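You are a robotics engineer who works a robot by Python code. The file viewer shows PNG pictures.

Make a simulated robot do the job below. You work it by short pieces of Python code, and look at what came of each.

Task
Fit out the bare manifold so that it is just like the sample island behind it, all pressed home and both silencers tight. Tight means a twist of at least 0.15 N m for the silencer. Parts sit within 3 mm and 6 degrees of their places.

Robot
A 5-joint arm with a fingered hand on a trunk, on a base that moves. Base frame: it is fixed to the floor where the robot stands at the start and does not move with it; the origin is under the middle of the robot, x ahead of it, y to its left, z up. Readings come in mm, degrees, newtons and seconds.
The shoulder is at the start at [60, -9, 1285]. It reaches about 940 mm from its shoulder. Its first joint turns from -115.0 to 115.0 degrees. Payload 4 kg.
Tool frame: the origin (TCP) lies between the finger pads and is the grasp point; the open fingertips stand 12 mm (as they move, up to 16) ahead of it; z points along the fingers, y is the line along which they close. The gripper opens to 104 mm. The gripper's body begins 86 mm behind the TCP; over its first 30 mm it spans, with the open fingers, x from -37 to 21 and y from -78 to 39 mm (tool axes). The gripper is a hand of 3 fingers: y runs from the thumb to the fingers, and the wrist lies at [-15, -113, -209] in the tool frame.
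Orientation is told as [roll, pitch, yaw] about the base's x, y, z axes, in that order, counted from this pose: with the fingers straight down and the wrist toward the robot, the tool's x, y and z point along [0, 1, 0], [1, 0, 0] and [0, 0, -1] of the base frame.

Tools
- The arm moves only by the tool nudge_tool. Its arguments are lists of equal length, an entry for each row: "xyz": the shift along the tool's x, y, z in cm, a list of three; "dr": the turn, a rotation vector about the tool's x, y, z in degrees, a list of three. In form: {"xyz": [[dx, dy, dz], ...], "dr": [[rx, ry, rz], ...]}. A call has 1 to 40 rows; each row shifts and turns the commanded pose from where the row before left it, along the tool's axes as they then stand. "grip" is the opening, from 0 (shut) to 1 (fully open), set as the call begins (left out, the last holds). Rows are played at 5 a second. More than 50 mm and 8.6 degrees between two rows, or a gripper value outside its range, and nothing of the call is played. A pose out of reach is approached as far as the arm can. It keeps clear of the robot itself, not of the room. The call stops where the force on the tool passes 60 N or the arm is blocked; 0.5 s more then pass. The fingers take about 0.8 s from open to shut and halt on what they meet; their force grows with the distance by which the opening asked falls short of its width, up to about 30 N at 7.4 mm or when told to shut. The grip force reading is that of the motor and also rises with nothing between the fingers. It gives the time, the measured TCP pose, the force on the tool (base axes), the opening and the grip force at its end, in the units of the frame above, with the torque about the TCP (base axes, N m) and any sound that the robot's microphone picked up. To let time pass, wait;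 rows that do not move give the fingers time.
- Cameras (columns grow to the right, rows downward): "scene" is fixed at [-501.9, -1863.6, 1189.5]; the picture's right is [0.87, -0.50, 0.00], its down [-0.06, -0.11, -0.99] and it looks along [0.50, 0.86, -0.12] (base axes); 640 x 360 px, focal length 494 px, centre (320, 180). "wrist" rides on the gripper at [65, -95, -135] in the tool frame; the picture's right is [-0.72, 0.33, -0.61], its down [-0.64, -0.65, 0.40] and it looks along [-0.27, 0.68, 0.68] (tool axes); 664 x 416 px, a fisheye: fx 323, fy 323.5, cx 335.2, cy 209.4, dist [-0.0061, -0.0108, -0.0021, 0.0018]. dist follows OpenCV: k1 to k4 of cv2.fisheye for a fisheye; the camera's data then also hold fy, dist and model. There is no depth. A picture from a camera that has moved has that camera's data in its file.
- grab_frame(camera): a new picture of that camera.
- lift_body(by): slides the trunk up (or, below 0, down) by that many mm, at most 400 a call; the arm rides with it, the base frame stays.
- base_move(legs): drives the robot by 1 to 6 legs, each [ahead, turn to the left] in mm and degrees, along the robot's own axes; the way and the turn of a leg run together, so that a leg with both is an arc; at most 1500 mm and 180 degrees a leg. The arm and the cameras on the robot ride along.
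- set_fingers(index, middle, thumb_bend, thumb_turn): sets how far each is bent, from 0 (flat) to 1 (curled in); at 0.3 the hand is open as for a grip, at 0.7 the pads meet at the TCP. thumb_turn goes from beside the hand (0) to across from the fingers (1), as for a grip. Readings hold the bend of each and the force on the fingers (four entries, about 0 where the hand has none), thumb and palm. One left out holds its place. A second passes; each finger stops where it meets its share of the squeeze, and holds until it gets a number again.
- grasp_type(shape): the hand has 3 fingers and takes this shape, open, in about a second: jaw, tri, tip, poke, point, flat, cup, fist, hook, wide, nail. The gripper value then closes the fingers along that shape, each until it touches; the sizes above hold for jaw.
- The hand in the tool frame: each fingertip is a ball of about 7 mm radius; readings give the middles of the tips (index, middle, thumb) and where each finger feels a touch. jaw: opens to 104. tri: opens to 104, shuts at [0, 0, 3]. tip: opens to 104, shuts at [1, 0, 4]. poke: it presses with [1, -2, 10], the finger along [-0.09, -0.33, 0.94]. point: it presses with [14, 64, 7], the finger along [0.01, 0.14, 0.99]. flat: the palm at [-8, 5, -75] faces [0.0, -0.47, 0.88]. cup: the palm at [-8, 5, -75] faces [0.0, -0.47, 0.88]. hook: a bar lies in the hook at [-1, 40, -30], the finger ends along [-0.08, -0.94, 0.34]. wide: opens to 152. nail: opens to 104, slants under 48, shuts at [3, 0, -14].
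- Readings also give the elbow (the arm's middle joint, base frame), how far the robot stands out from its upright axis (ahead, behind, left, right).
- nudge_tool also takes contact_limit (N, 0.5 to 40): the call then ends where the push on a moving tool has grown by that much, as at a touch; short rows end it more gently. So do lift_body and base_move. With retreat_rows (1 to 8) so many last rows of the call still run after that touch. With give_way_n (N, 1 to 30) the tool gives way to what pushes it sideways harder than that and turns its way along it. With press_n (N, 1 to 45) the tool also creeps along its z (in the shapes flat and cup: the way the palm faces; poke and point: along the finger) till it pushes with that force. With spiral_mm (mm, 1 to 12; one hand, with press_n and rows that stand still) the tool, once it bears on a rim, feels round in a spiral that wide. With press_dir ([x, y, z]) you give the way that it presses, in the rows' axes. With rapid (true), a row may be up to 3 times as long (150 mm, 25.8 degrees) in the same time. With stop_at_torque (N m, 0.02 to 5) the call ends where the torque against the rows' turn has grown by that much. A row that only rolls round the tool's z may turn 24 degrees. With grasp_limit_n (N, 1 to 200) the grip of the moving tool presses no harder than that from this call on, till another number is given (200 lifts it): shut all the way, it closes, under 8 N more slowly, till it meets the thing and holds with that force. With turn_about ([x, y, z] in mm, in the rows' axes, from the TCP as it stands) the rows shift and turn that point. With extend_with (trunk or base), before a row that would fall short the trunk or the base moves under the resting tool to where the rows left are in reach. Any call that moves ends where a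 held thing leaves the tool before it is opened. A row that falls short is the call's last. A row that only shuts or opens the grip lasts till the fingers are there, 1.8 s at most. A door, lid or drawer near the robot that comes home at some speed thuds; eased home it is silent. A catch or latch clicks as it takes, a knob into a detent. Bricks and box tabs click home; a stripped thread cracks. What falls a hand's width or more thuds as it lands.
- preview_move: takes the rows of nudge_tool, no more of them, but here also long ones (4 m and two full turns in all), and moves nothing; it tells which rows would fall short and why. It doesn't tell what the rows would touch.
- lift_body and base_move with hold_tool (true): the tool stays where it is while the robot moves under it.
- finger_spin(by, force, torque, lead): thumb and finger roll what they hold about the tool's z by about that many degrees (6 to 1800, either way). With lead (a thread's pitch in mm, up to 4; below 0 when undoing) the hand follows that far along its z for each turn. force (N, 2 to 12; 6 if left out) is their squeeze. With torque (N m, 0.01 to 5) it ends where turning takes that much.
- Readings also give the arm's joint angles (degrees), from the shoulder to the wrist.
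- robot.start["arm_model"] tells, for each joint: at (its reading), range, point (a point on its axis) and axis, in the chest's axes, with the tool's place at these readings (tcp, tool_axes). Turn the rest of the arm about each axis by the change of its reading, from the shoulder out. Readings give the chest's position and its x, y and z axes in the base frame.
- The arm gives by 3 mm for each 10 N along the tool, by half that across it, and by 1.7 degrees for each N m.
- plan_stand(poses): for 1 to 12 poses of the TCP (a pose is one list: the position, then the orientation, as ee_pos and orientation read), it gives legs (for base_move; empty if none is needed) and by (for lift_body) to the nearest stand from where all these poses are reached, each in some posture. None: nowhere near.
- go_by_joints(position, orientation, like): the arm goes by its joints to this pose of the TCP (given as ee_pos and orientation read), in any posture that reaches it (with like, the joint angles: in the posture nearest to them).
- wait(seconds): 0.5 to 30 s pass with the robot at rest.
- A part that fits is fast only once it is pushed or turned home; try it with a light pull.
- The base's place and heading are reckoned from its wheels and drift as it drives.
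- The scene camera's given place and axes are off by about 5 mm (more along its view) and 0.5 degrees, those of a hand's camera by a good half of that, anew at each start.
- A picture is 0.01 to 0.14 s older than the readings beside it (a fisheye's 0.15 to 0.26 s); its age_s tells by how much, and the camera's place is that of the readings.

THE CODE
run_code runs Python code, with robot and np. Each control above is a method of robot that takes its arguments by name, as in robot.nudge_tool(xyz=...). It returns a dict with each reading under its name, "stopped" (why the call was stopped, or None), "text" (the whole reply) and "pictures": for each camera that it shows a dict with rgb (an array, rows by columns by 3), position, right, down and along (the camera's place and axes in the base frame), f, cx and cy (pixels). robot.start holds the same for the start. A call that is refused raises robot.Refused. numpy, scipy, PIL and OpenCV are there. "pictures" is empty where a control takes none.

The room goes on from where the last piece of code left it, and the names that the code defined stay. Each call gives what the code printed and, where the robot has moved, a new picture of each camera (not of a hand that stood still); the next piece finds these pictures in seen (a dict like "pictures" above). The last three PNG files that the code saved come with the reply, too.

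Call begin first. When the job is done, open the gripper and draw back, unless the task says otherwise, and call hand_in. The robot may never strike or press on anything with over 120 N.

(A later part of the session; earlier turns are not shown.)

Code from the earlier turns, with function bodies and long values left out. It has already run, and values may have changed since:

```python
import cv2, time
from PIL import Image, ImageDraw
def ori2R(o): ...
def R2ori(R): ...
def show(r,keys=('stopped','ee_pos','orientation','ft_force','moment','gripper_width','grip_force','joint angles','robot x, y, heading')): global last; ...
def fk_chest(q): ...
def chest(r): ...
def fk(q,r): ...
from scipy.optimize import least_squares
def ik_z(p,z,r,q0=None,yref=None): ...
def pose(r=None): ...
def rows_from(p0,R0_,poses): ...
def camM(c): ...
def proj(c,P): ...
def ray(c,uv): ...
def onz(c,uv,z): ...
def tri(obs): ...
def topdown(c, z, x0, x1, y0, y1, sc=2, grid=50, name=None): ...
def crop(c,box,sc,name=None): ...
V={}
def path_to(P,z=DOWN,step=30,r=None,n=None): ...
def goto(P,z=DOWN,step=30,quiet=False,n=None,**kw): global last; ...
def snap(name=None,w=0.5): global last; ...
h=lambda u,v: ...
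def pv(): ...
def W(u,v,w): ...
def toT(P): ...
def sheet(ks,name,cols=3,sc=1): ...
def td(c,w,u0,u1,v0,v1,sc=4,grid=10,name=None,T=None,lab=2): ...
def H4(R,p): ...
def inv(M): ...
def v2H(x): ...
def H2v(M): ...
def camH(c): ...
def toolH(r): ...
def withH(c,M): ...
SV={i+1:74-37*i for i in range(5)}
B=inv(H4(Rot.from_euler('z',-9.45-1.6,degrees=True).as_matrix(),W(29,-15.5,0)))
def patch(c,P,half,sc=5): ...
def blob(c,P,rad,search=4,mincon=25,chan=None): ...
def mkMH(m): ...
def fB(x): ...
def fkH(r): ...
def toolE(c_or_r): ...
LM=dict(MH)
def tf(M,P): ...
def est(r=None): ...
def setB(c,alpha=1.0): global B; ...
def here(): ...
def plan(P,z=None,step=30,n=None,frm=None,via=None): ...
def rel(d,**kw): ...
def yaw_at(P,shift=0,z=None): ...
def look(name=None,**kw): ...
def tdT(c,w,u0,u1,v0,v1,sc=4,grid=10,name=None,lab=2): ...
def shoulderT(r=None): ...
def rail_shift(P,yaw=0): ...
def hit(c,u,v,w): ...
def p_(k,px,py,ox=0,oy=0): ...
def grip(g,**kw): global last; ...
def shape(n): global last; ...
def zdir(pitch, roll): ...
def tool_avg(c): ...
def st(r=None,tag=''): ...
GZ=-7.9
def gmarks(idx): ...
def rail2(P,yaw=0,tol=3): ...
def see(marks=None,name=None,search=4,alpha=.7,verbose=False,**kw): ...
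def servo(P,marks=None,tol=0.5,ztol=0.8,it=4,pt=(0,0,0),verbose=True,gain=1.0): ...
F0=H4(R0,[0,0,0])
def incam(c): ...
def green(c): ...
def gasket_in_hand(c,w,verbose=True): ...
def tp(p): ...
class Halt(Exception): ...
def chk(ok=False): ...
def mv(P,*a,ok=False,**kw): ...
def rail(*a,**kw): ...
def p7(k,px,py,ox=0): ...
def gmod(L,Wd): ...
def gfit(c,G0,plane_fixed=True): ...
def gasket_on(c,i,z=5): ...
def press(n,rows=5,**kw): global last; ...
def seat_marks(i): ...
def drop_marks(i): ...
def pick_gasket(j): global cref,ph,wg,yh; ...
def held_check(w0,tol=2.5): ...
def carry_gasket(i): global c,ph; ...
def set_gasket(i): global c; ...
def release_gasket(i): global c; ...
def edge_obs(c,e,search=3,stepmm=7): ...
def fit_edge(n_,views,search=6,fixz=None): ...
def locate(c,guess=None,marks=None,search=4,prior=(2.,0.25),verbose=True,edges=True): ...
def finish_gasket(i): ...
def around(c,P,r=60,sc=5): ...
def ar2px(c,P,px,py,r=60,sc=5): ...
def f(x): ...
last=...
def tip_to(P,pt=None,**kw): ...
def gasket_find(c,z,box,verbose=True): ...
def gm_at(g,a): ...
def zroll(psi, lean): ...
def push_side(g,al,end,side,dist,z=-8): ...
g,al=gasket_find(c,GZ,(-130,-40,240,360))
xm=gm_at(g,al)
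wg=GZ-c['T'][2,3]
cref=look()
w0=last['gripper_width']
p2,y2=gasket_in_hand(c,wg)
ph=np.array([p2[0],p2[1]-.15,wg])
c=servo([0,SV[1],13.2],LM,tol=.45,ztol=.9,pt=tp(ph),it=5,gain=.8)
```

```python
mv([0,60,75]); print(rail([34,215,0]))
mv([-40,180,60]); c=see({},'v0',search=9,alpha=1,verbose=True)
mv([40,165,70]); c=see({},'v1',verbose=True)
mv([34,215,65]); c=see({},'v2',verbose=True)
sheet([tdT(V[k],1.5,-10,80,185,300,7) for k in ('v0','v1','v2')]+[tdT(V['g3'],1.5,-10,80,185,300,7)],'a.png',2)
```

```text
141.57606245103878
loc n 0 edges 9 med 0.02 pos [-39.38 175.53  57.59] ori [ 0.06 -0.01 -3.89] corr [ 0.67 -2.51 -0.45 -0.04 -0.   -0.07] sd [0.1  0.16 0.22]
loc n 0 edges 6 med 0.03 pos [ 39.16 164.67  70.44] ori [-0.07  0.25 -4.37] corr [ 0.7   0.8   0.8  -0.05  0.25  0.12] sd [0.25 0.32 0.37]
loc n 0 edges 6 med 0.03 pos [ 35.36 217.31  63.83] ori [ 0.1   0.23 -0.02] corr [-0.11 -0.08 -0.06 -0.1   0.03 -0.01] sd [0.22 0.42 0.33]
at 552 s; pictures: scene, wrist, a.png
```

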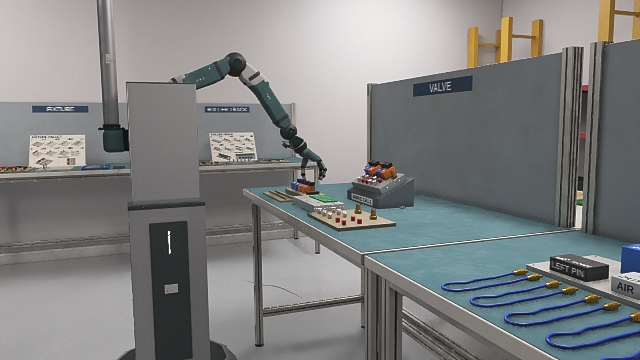

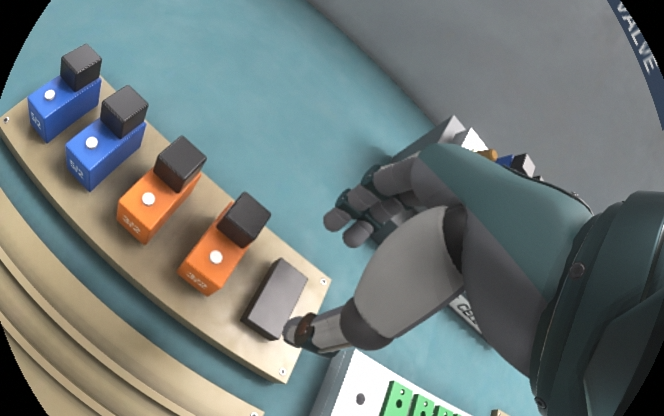

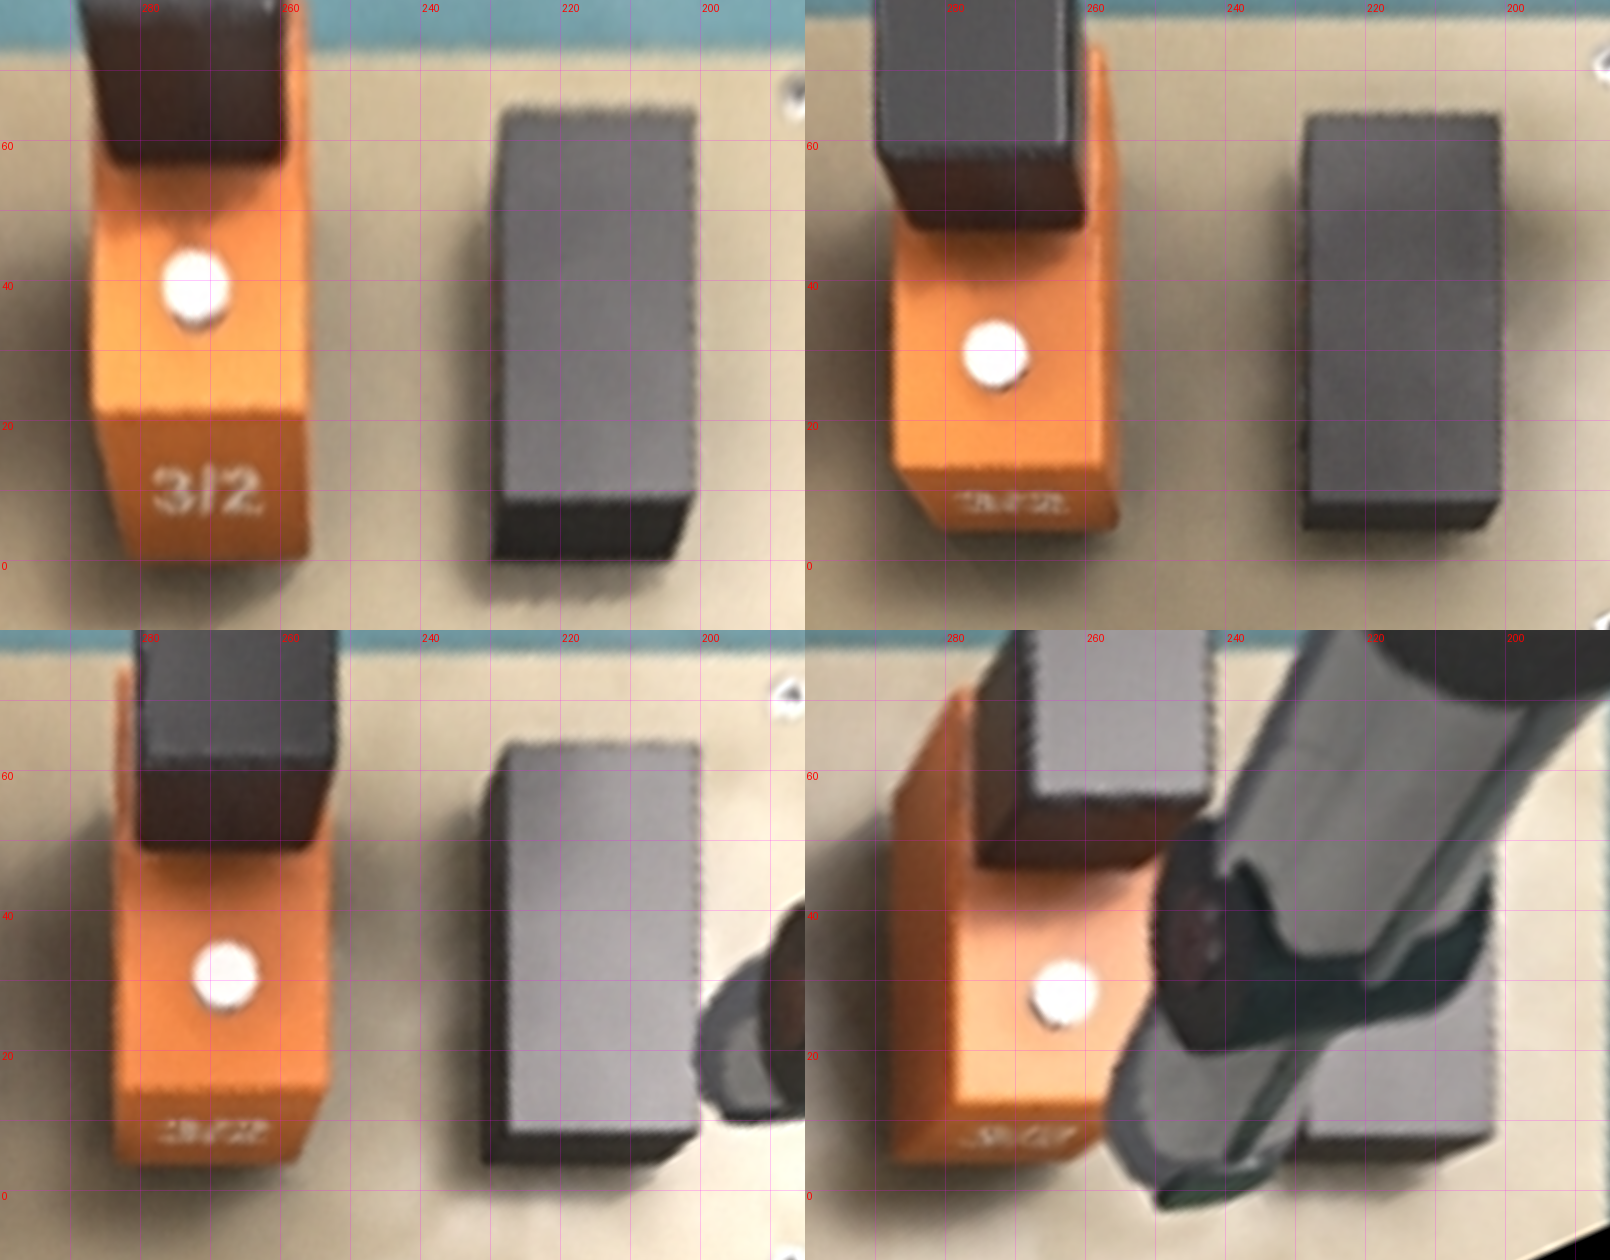

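```python
def box_edges(x0,x1,hw,z0,z1,skip_bottom=False):
    lo=np.array([x0,-hw,z0]); hi=np.array([x1,hw,z1]); E=[]
    for ax in range(3):
        a,b=[k for k in range(3) if k!=ax]
        for sa in (0,1):
            for sb in (0,1):
                p=np.zeros(3); p[a]=(lo,hi)[sa][a]; p[b]=(lo,hi)[sb][b]; q=p.copy(); p[ax]=lo[ax]; q[ax]=hi[ax]
                n1=np.zeros(3); n1[a]=2*sa-1; n2=np.zeros(3); n2[b]=2*sb-1
                E.append((p,q,n1,n2))
    return E,(lo,hi)
def make_model(boxes):
    E=[];BB=[]
    for b in boxes: e,bb=box_edges(*b); E+=e; BB.append(bb)
    return E,BB
def vis_pts(model,camp,step=2.0):
    E,BB=model; P=[];D=[]
    for p,q,n1,n2 in E:
        if (camp-p)@n1<6 and (camp-p)@n2<6: continue
        L=np.linalg.norm(q-p); d=(q-p)/L
        for t in np.arange(2,L-1.9,step):
            x=p+d*t; r=camp-x; hid=False
            for lo,hi in BB:
                t0=(lo+.05-x)/r; t1=(hi-.05-x)/r; a=np.minimum(t0,t1).max(); b=np.maximum(t0,t1).min()
                if b>max(a,0)+1e-4: hid=True
            if not hid: P.append(x); D.append(d)
    return np.array(P),np.array(D)
def fit_model(c,model,G0,sig=(1.5,1.5,1.0,1.5,1.0,1.5),search=4,mask=None,draw=None,verbose=True):
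    img=cv2.GaussianBlur(c['rgb'].astype(np.float32),(0,0),0.6); x=np.zeros(6); sig=np.array(sig,float)
    for it,sr in enumerate((search,2.5,1.8)):
        G=G0@v2H(x); P,D=vis_pts(model,tf(inv(G),c['position']))
        uv=proj(c,tf(G,P)); tg=proj(c,tf(G,P+D*.5))-uv; tg/=np.linalg.norm(tg,axis=1,keepdims=True); nn=np.c_[-tg[:,1],tg[:,0]]
        ds=np.arange(-sr-1,sr+1.01,.25)
        pr=sum(cv2.remap(img,*(np.float32(uv[:,None,k]+ds[None]*nn[:,None,k]+o*tg[:,None,k]) for k in (0,1)),cv2.INTER_CUBIC) for o in (-1,0,1))/3
        gm_=np.linalg.norm(np.gradient(pr,axis=1),axis=2)*4; wgt=np.exp(-.5*(ds/(sr*.9))**2); k=np.argmax((gm_*wgt)[:,3:-3],1)+3; I=np.arange(len(P))
        for _ in range(3): k=np.clip(k+(gm_[I,k+1]>gm_[I,k])-1*((gm_[I,k-1]>gm_[I,k])&(gm_[I,k-1]>=gm_[I,k+1])),2,len(ds)-3)
        den=gm_[I,k-1]-2*gm_[I,k]+gm_[I,k+1]; off=ds[k]+.25*.5*(gm_[I,k-1]-gm_[I,k+1])/np.where(den<0,den,-1e9)
        ok=(gm_[I,k]>6)&(k>3)&(k<len(ds)-4)
        if mask is not None: ok&=~mask[np.clip(uv[:,1].round().astype(int),0,415),np.clip(uv[:,0].round().astype(int),0,663)]
        tgt=uv+off[:,None]*nn
        def f(x):
            r=(((proj(c,tf(G0@v2H(x),P[ok]))-tgt[ok])*nn[ok]).sum(1))/.3; fs=2 if it else 4
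            return np.r_[np.sign(r)*np.sqrt(np.log1p((r/fs)**2))*fs/2,x/sig]
        so=least_squares(f,x); x=so.x
    G=G0@v2H(x)
    if verbose: print('fit',H2v(G).round(2).tolist(),'n',int(ok.sum()),'/',len(ok),'med px',np.median(np.abs(so.fun[:-6])*.6).round(2),'sd',np.sqrt(np.diag(np.linalg.inv(so.jac.T@so.jac))).round(2).tolist())
    if draw:
        uv=proj(c,tf(G,P)); m=uv.mean(0).astype(int); r_=80; sc=5; im=crop(c,(m[0]-r_,m[1]-r_,m[0]+r_,m[1]+r_),sc); d=ImageDraw.Draw(im)
        for p,o_ in zip((uv-m+r_+.5)*sc,ok): d.ellipse([p[0]-1.5,p[1]-1.5,p[0]+1.5,p[1]+1.5],fill=(0,255,0) if o_ else (255,0,0))
        draw.append(im)
    return G
BLANK=make_model([(-27.5,27.5,13.5,0,14)])
ims=[None]
for k in ('v0','v1','v2','g1'): fit_model(V[k]['cT'],BLANK,H4(np.eye(3),[35.2,215,-10.5]),sig=(2,2,2,.2,.2,1),draw=ims)
sheet(ims[1:],'a.png',2)
```

```text
fit [34.4, 214.87, -9.69, 0.08, -0.02, 0.28] n 115 / 132 med px 0.21 sd [0.49, 0.13, 0.59, 0.19, 0.18, 0.22]
fit [34.99, 214.29, -10.02, -0.04, 0.06, -0.04] n 130 / 132 med px 0.25 sd [0.22, 0.1, 0.51, 0.19, 0.19, 0.21]
fit [34.46, 214.96, -9.01, 0.12, 0.09, -0.13] n 128 / 132 med px 0.19 sd [0.23, 0.17, 0.49, 0.19, 0.19, 0.2]
fit [34.44, 215.19, -9.83, 0.06, -0.01, 0.23] n 128 / 132 med px 0.15 sd [0.62, 0.2, 0.71, 0.19, 0.18, 0.24]
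at 552 s; pictures: a.png
```

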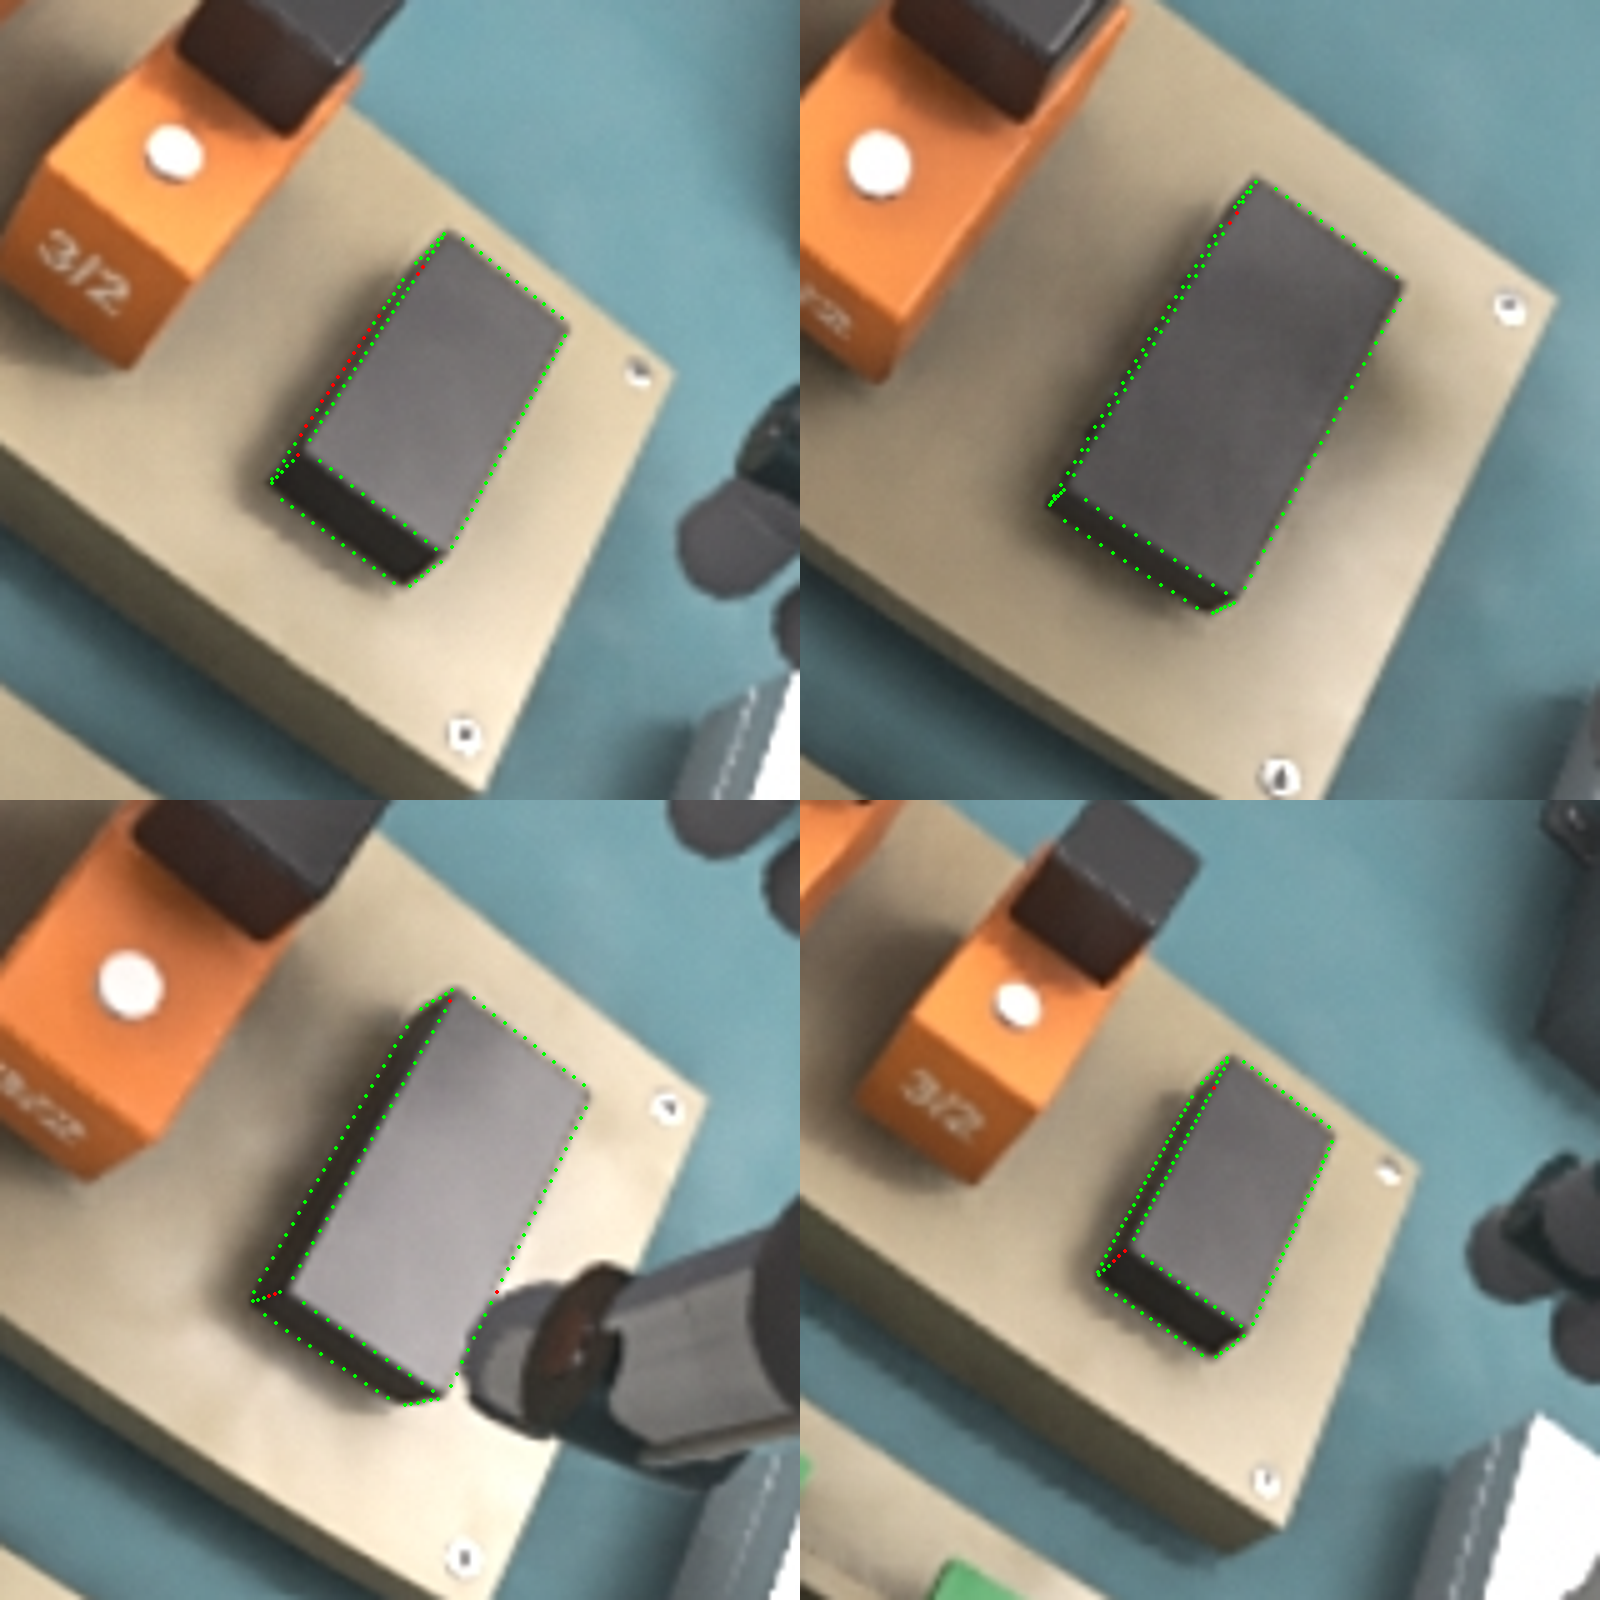

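```python
grip(0.66)
mv([35,215,24]); c=servo([35,215.2,22],{},tol=1,ztol=2)
rel([0,0,2.6-c['T'][2,3]],step=4,contact_limit=4)
c=servo([35.3,215.2,2.0],{},tol=.8,ztol=.6,gain=.8)
ims=[None]
G=fit_model(c['cT'],BLANK,H4(np.eye(3),[35,215,-10.5]),sig=(1,1,.2,.2,.2,1),draw=ims); Tp=c['T'].copy()
grip(0.42,grasp_limit_n=12); st(); chk(); w0=last['gripper_width']
c=see({}); Gh0=inv(F0@inv(c['T']))  # unused
def hand_frame(T): return T@inv(F0)
Gh=inv(hand_frame(c['T']))@G; print(H2v(Gh).round(2))
Gh1=fit_model(incam(c),BLANK,Gh,sig=(1,1,.3,.5,.5,1),draw=ims)
for k in range(3):
    rel([0,0,6],step=1.5,contact_limit=8); st()
rel([0,0,12],step=3); held_check(w0)
c=see({}); Gh2=fit_model(incam(c),BLANK,Gh1,sig=(1,1,.3,.5,.5,1),draw=ims); ims.append(crop(c,(230,190,390,350),5))
sheet(ims[1:],'a.png',2)
```

```text
servo n 0 err [-0.03 -1.05 -2.84] ori [ 0.09  0.15 -0.01]
  servo n 0 err [ 0.6   0.41 -0.82] ori [-0.06  0.18 -0.11]
  servo n 0 err [ 1.27  1.54 -0.72] ori [ 0.09 -0.08 -0.01]
  servo n 0 err [ 1.02 -0.64 -0.35] ori [-0.1   0.05 -0.14]
  servo n 0 err [-0.08 -0.23 -0.21] ori [-0.13  0.01 -0.15]
fit [35.11, 214.97, -10.24, 0.07, -0.05, 0.13] n 109 / 132 med px 0.27 sd [0.15, 0.1, 0.18, 0.18, 0.17, 0.19]
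 pos [ 35.6 215.5   2. ] ori [ 0.1  0.  -0.1] F [-0.4  0.1 -0.1] w 50.0 gf 11.6 ff [5.6, 5.4, 0.0, 0.0, 11.2, 0.0]  {'touch': [[9.1, 28.1, 4.5], [-8.9, 28.5, 4.3], [-0.5, -27.9, 2.7]]}
[ -0.26  -0.52 -12.46   0.19  -0.07   0.28]
fit [-0.08, -0.38, -12.15, 0.43, 0.36, -0.03] n 109 / 132 med px 0.25 sd [0.21, 0.13, 0.25, 0.31, 0.28, 0.2]
 pos [ 34.2 215.2   7.4] ori [ 0.1  0.1 -0.1] F [ 0.1 -0.6  0.2] w 49.7 gf 12.2 ff [6.0, 6.1, 0.0, 0.0, 12.1, 0.0]  {'touch': [[8.8, 27.0, 3.4], [-9.4, 26.6, 4.5], [0.1, -28.9, 3.1]]}
 pos [ 34.8 215.4  13.3] ori [ 0.1  0.1 -0.1] F [ 0.2  0.1 -0.8] w 49.7 gf 12.5 ff [6.1, 6.0, 0.0, 0.0, 12.1, 0.0]  {'touch': [[8.9, 27.3, 3.8], [-8.9, 26.6, 4.7], [0.3, -28.7, 2.4]]}
 pos [ 35.2 215.4  20. ] ori [ 0.1  0.  -0.1] F [ 0.6  0.8 -1.3] w 49.7 gf 11.9 ff [6.0, 6.1, 0.0, 0.1, 12.0, 0.0]  {'touch': [[9.1, 26.9, 4.1], [-9.0, 27.2, 4.0], [-0.2, -29.3, 3.3]]}
fit [-0.26, -0.3, -11.94, 0.76, 0.34, -0.41] n 112 / 132 med px 0.27 sd [0.21, 0.14, 0.25, 0.32, 0.29, 0.21]
at 566 s; pictures: scene, wrist, a.png
```

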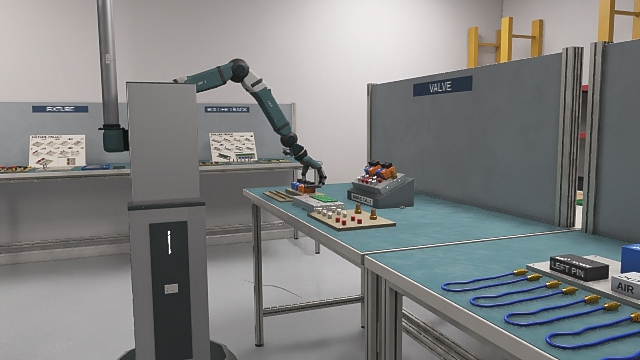

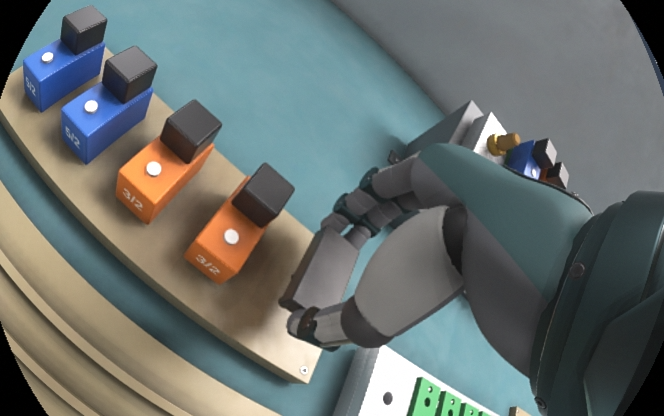

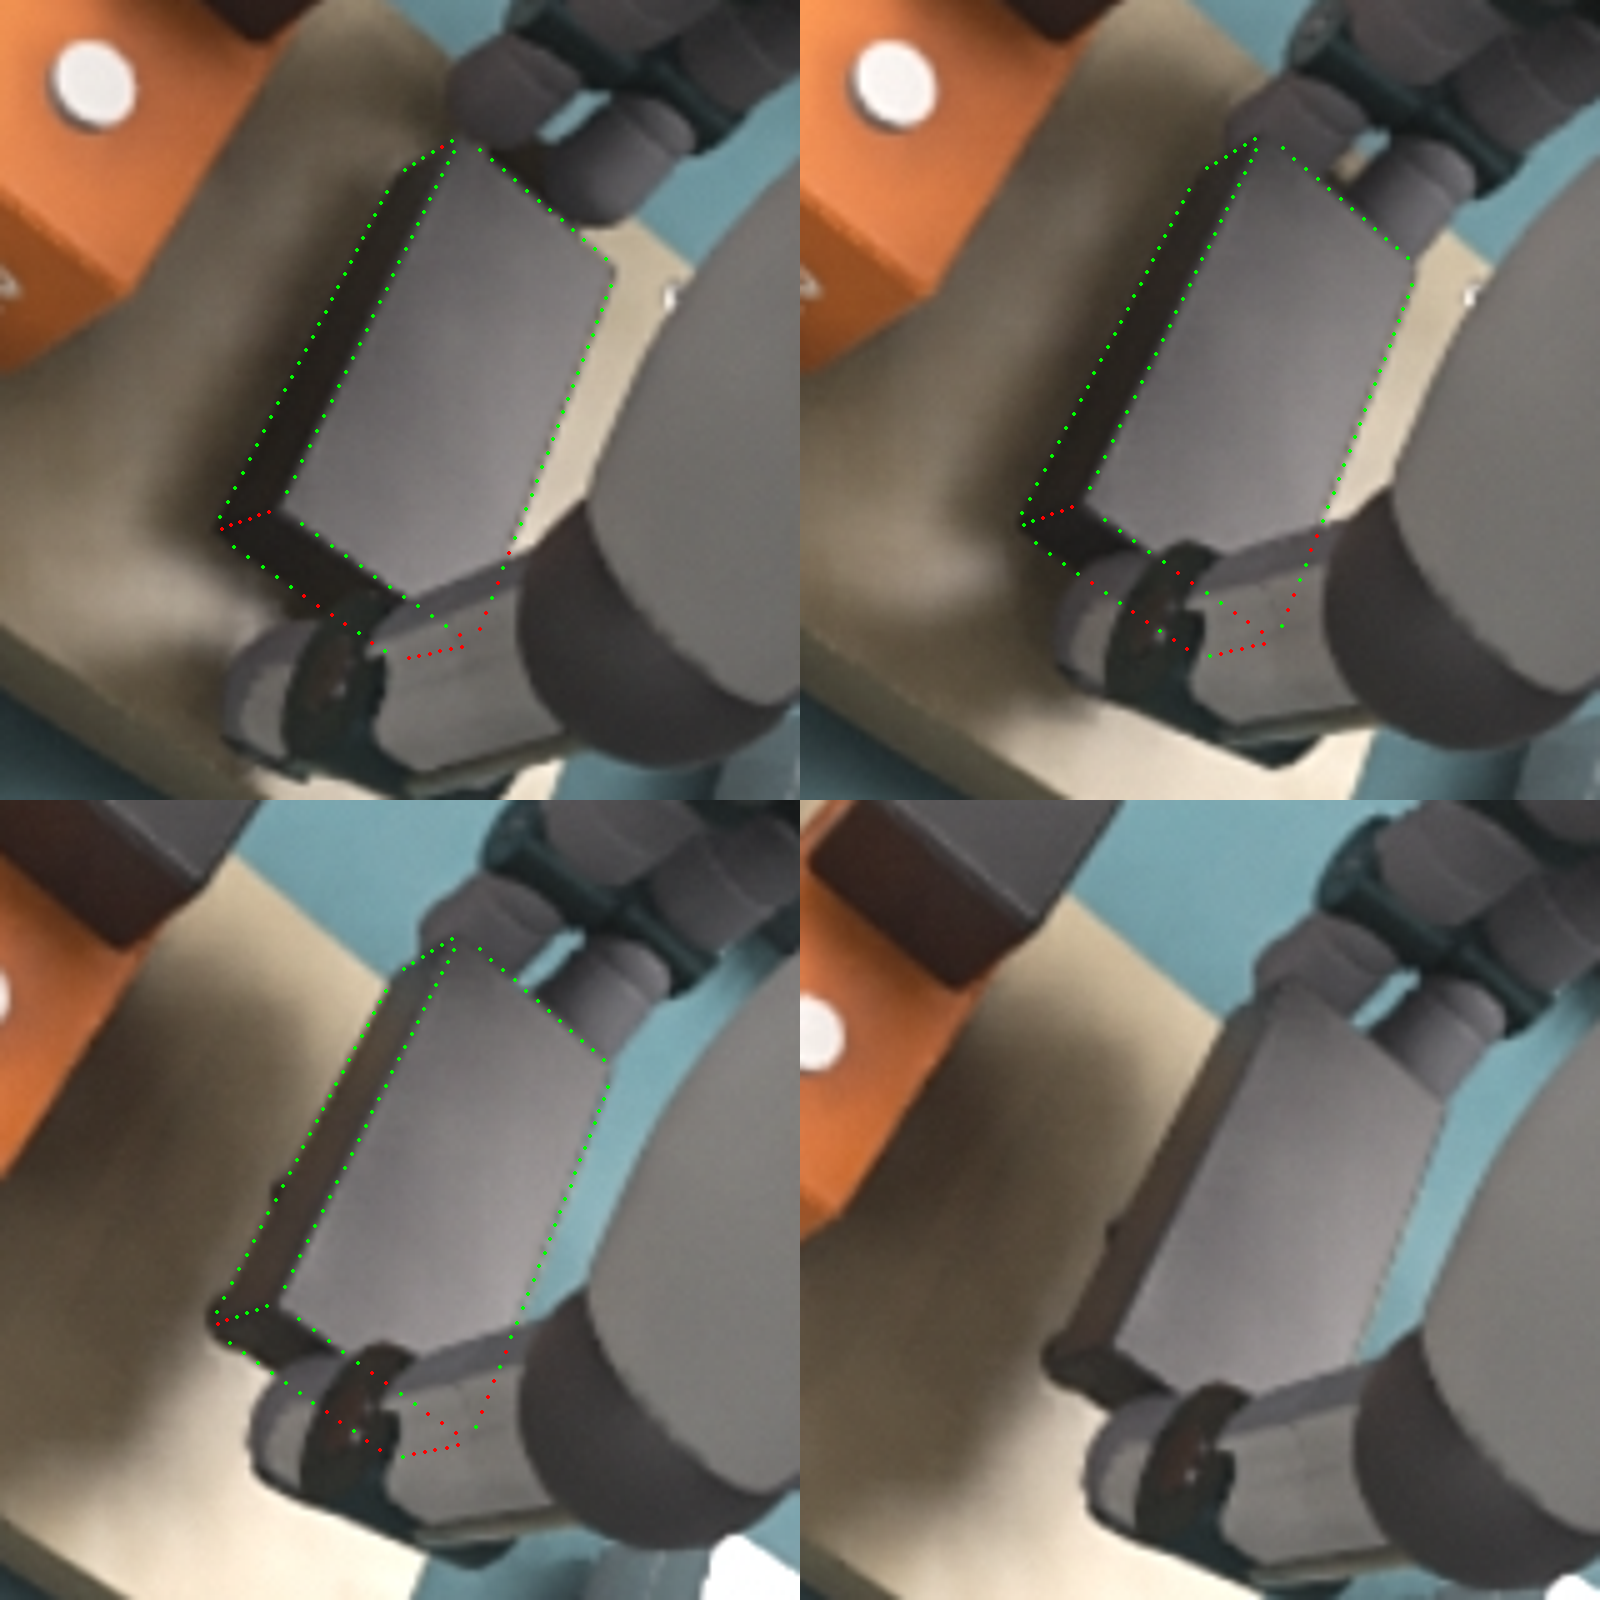

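```python
Gh=v2H(np.array([-0.2,-0.4,-12.3,0.3,0.1,0.0]))
mv([0,215,48],via=[[35,215,48]],step=10); held_check(w0)
print(rail([0,0,30],0)); held_check(w0); st()
mv([0,0.4,46]); c=see(LM,search=8,alpha=1,verbose=True); print(rail_shift([0,0,30],0))
ims=[None]; G2=fit_model(incam(c),BLANK,Gh,sig=(1,1,.3,.5,.5,1),draw=ims)
sc_=robot.grab_frame(camera='scene')['pictures']['scene']
ims.append(crop(sc_,(295,160,355,220),13).resize((800,800))); sheet(ims[1:],'a.png',2)
```

```text
-214.37878345685476
 pos [ 2.8 -2.7 49.2] ori [0.1 0.2 0.1] F [-0.   0.2  0. ] w 49.7 gf 12.4 ff [5.9, 6.1, 0.0, 0.0, 12.1, 0.0]  {'touch': [[9.2, 26.6, 4.0], [-9.4, 27.4, 3.9], [0.0, -29.2, 2.8]]}
loc n 6 edges 10 med 0.03 pos [ 0.51  2.62 46.03] ori [0.2  0.1  0.26] corr [ 0.3   1.97 -0.24 -0.   -0.   -0.  ] sd [0.07 0.06 0.07]
3.162772069350037
fit [-0.14, -0.43, -12.09, 0.83, 0.38, -0.41] n 109 / 132 med px 0.27 sd [0.21, 0.13, 0.25, 0.31, 0.28, 0.2]
at 571 s; pictures: scene, wrist, a.png
```

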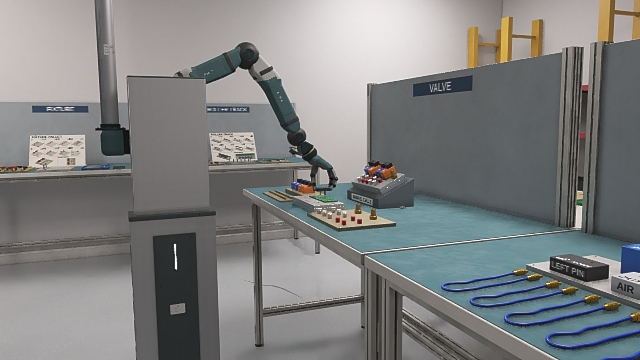

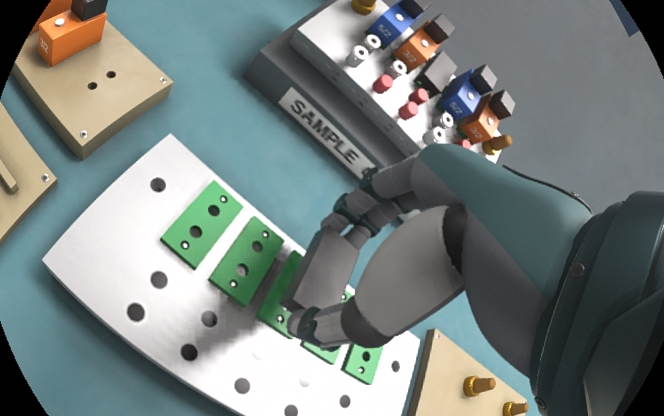

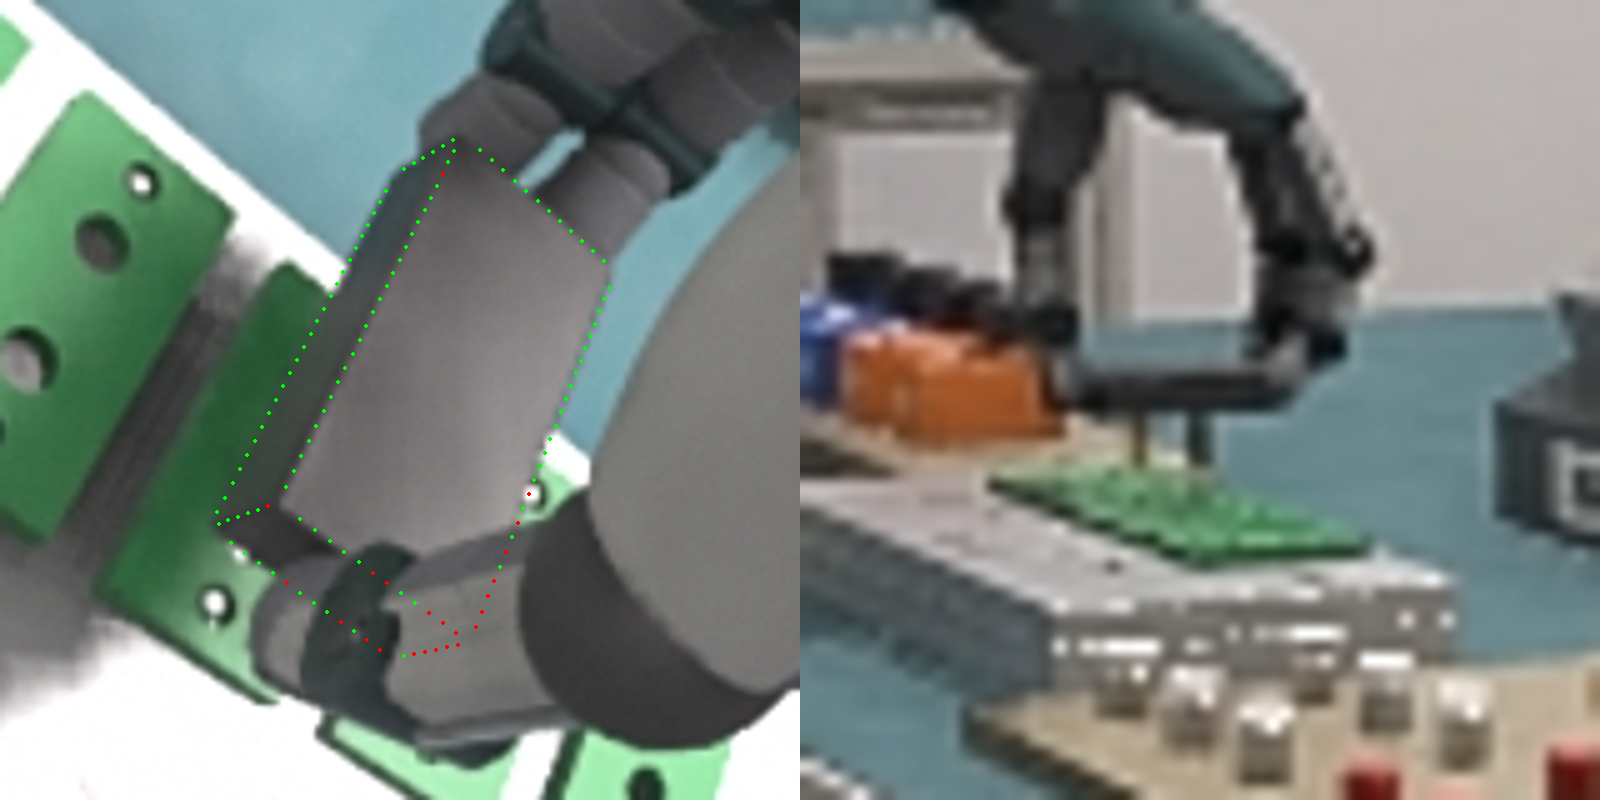

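```python
def part_pt(Gh,p): return tp(tf(Gh,p))
def insert_steps(target,pt,zs,lim=4,marks=None,corr=0.7):
    global c
    for z in zs:
        p=tf(c['T'],pt); e=np.array(target)-p[:2]
        e=np.where(np.abs(e)>0.3,e*corr,0)
        rel([e[0],e[1],z-p[2]],step=1.0,contact_limit=lim,ok=True); stp=last['stopped']; st() if not stp else None
        c=see(LM if marks is None else marks); print('  pt',tf(c['T'],pt).round(2),R2ori(c['T'][:3,:3]).round(2),'F',np.round(B[:3,:3]@np.array(last['mean force']),1))
        if stp: return False
    return True
ptb=part_pt(Gh,[0,0,-17])
mv([0,0.4,39]); c=servo([0,0,8],LM,tol=.35,ztol=1.2,pt=ptb,it=6,gain=.8)
print(insert_steps([0,0],ptb,[5,2,-2,-6,-9]))
crop(c,(220,190,400,350),6,'a.png')
```

```text
servo n 6 err [-0.8  -0.26 -2.75] ori [0.07 0.03 0.21]
  servo n 6 err [ 0.12 -0.1   0.92] ori [0.08 0.05 0.2 ]
 pos [ 0.4 -0.  34.3] ori [0.1 0.1 0.2] F [ 0.1 -0.2 -1.3] w 49.6 gf 12.2 ff [5.9, 5.6, 0.0, 0.1, 11.4, 0.1]  {'touch': [[8.8, 26.6, 4.2], [-7.9, 27.4, 4.1], [-0.1, -28.9, 2.1]]}
  pt [0.09 0.08 5.11] [0.06 0.07 0.19] F [ 0.   0.2 -0.9]
 pos [-0.5  1.4 31.4] ori [0.2 0.  0.2] F [ 0.9 -0.5 -1.3] w 49.6 gf 12.4 ff [6.0, 6.2, 0.0, 0.0, 11.6, 0.0]  {'touch': [[8.7, 27.6, 4.6], [-9.0, 27.1, 4.6], [-0.7, -29.4, 2.6]]}
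  pt [-1.23  0.65  2.39] [0.1  0.03 0.22] F [ 1.   0.3 -0.5]
 pos [ 1.4 -0.7 29. ] ori [ 0.1 -0.1  0. ] F [-1.2 -0.7  3.9] w 41.1 gf 9.6 ff [1.8, 5.6, 0.1, 0.1, 7.0, 0.1] STOP stopped in row 5: the force on the tool changed by as much as was asked; the commanded pos {'touch': [[10.9, 26.4, 10.7], [-7.3, 26.3, 9.9], [-4.7, -29.0, 11.2]], 'heard': 'snap'}
  pt [ 0.97 -0.76  0.3 ] [ 0.06 -0.11  0.14] F [-0.7 -0.   4.1]
False
at 578 s; pictures: scene, wrist, a.png
```

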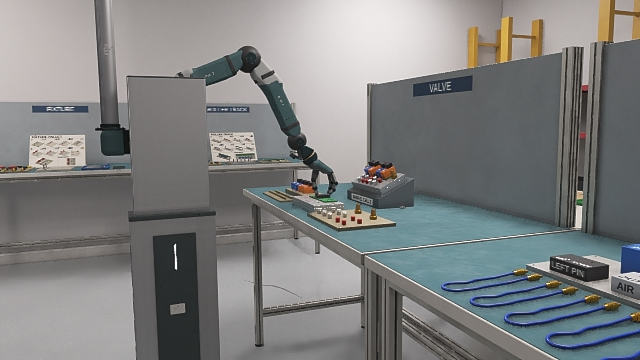

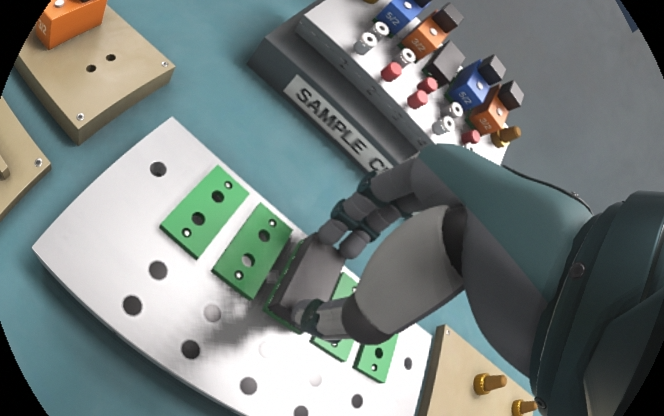

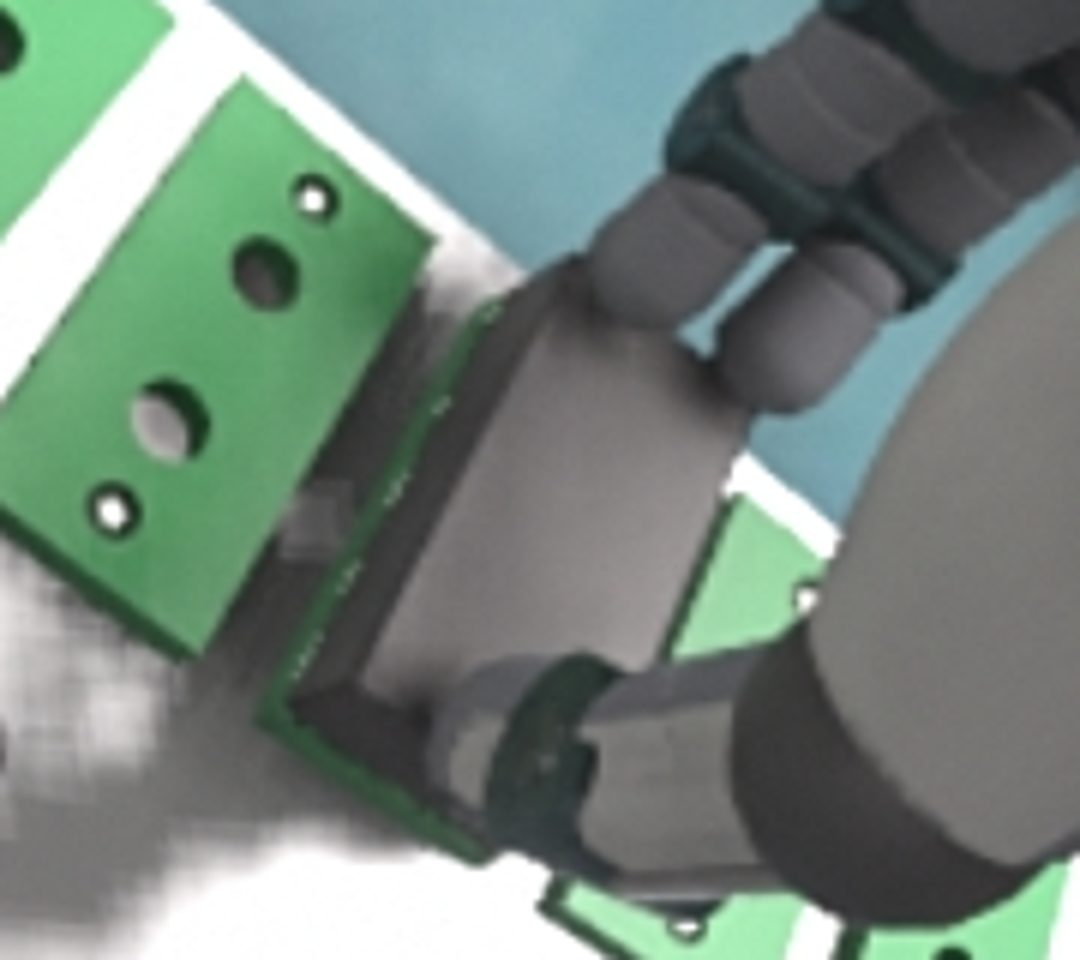

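```python
rel([0,0,4],step=1); grip(0.6); rel([0,0,25],step=6)
ims=[None]
for P in ([-30,-20,60],[20,-45,60]):
    mv(P); c=see(LM,verbose=True)
    G=fit_model(c['cT'],BLANK,H4(np.eye(3),[0,0,5.2]),sig=(.3,.3,3,1,1,1),draw=ims)
sheet(ims[1:],'a.png',2)
```

```text
loc n 6 edges 10 med 0.03 pos [-28.34 -19.37  62.02] ori [ 0.05 -0.01 -1.62] corr [ 0.36  0.36 -0.43 -0.04  0.09  0.05] sd [0.09 0.08 0.08]
fit [-0.1, 0.52, 6.51, 2.33, -0.36, 0.12] n 132 / 132 med px 0.28 sd [0.24, 0.15, 0.35, 0.5, 0.33, 0.21]
loc n 8 edges 7 med 0.04 pos [ 22.63 -45.06  59.41] ori [ 0.05  0.13 -3.91] corr [ 0.63 -0.63  0.62 -0.03  0.23 -0.08] sd [0.11 0.08 0.09]
fit [-0.83, 0.76, 8.27, 1.68, 1.17, -0.08] n 112 / 132 med px 0.25 sd [0.21, 0.09, 0.44, 0.58, 0.42, 0.18]
at 585 s; pictures: scene, wrist, a.png
```

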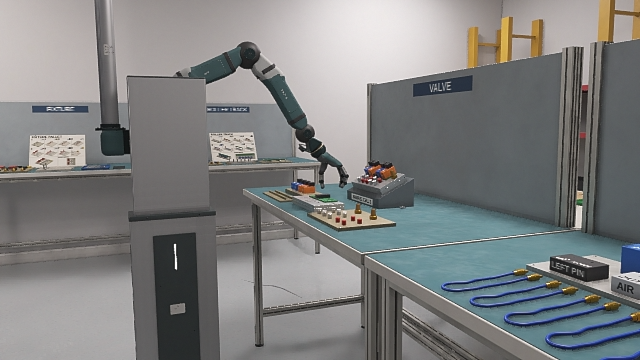

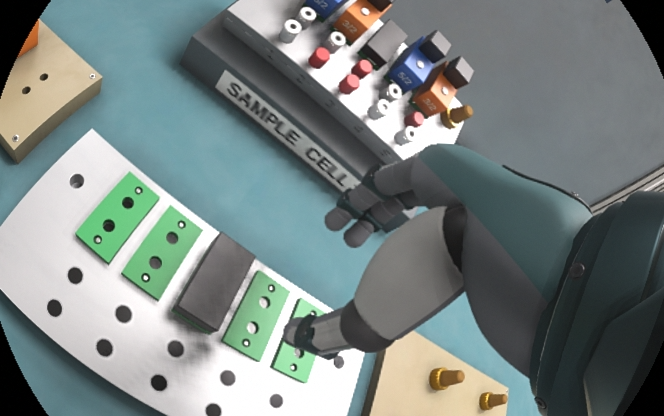

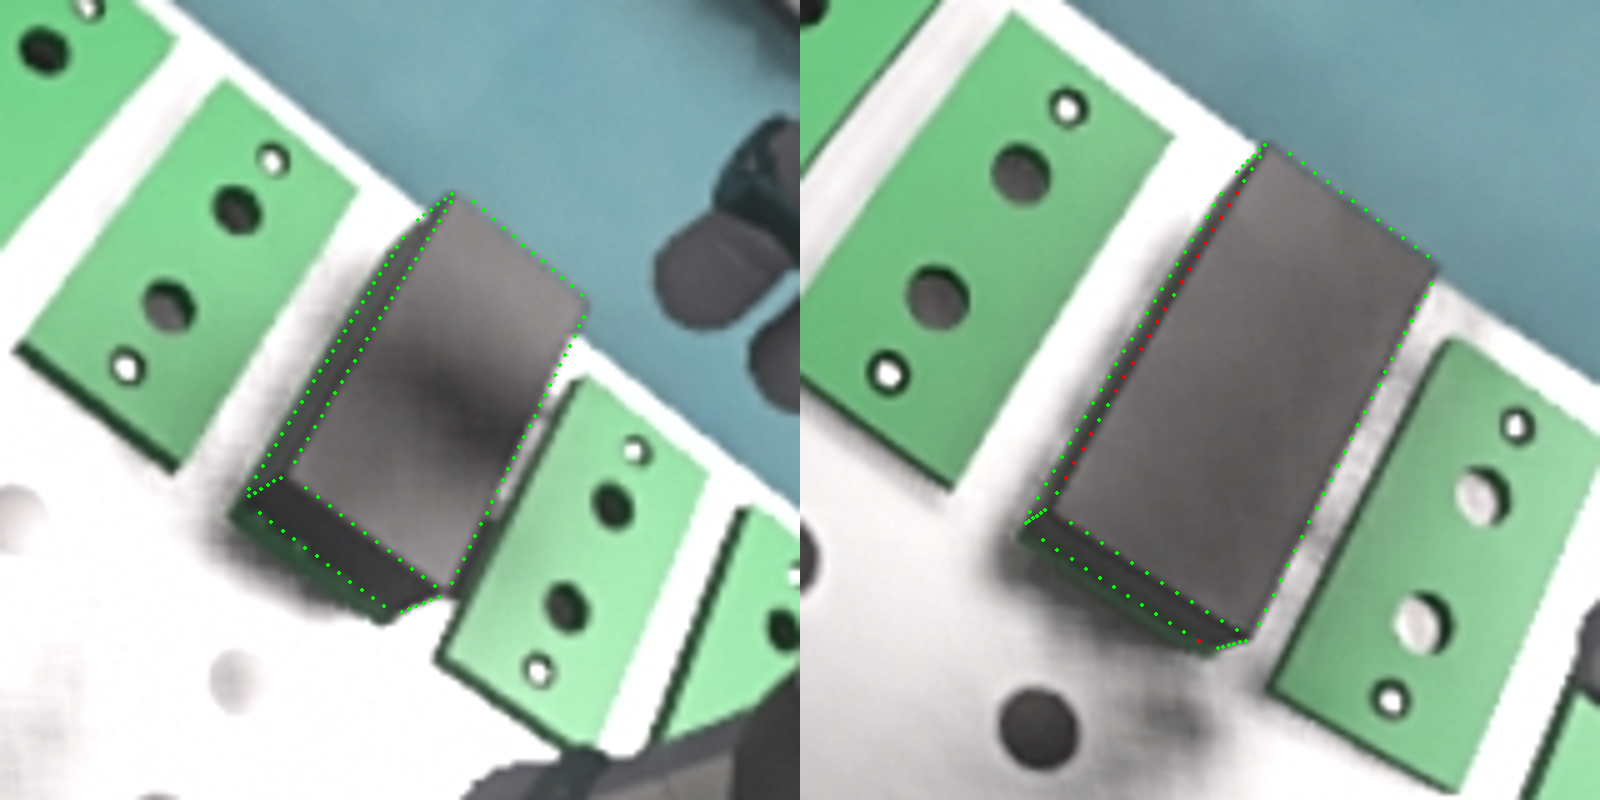

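```python
shape('poke'); tip=np.array([2.0,1.0,3.4])
def poke_press(P,top,forces=(10,20),marks=None,hover=12,quiet=False):
    global c
    tip_to([P[0],P[1],top+7+hover+8],step=15); c=servo([P[0],P[1],top+7+hover],LM if marks is None else marks,tol=.7,ztol=2.5,pt=tip,verbose=False)
    rel([0,0,-hover-5],step=1.5,contact_limit=2,ok=True); stp=last['stopped']
    c=see(LM,alpha=0); out=[('touch',bool(stp),tf(c['T'],last['fingertips'][0]).round(1).tolist(),round(c['T'][2,3],1))]
    for n in forces:
        press(n,8); h=last.get('heard'); F=last['ft_force'][2]; sp=last['stopped']
        c=see(LM,alpha=0); out.append((n,F,h,sp,tf(c['T'],last['fingertips'][0]).round(1).tolist(),round(c['T'][2,3],1)))
        if sp: break
    rel([0,0,20],step=4)
    for o in out: print('  ',o)
    return out
poke_press([0,0],19.2,(10,25))
```

```text
pos [-0.6 -3.8 30.4] ori [ 0.1 -0.1  0. ] F [ 0.3 -0.4 -0.3] w 0.0 gf 0.1 ff [0.5, 0.0, 0.0, 0.0, 0.0, 0.0] STOP stopped in row 10: the force on the tool changed by as much as was asked; the commanded po {'touch': [[5.1, 3.1, 11.2], None, None]}
   ('touch', True, [0.8, -1.1, 27.0], np.float64(30.5))
   (10, 11.0, None, None, [1.1, -1.0, 27.8], np.float64(30.6))
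   (25, 24.9, None, None, [0.3, -1.5, 27.7], np.float64(29.7))
at 600 s; pictures: scene, wrist
```

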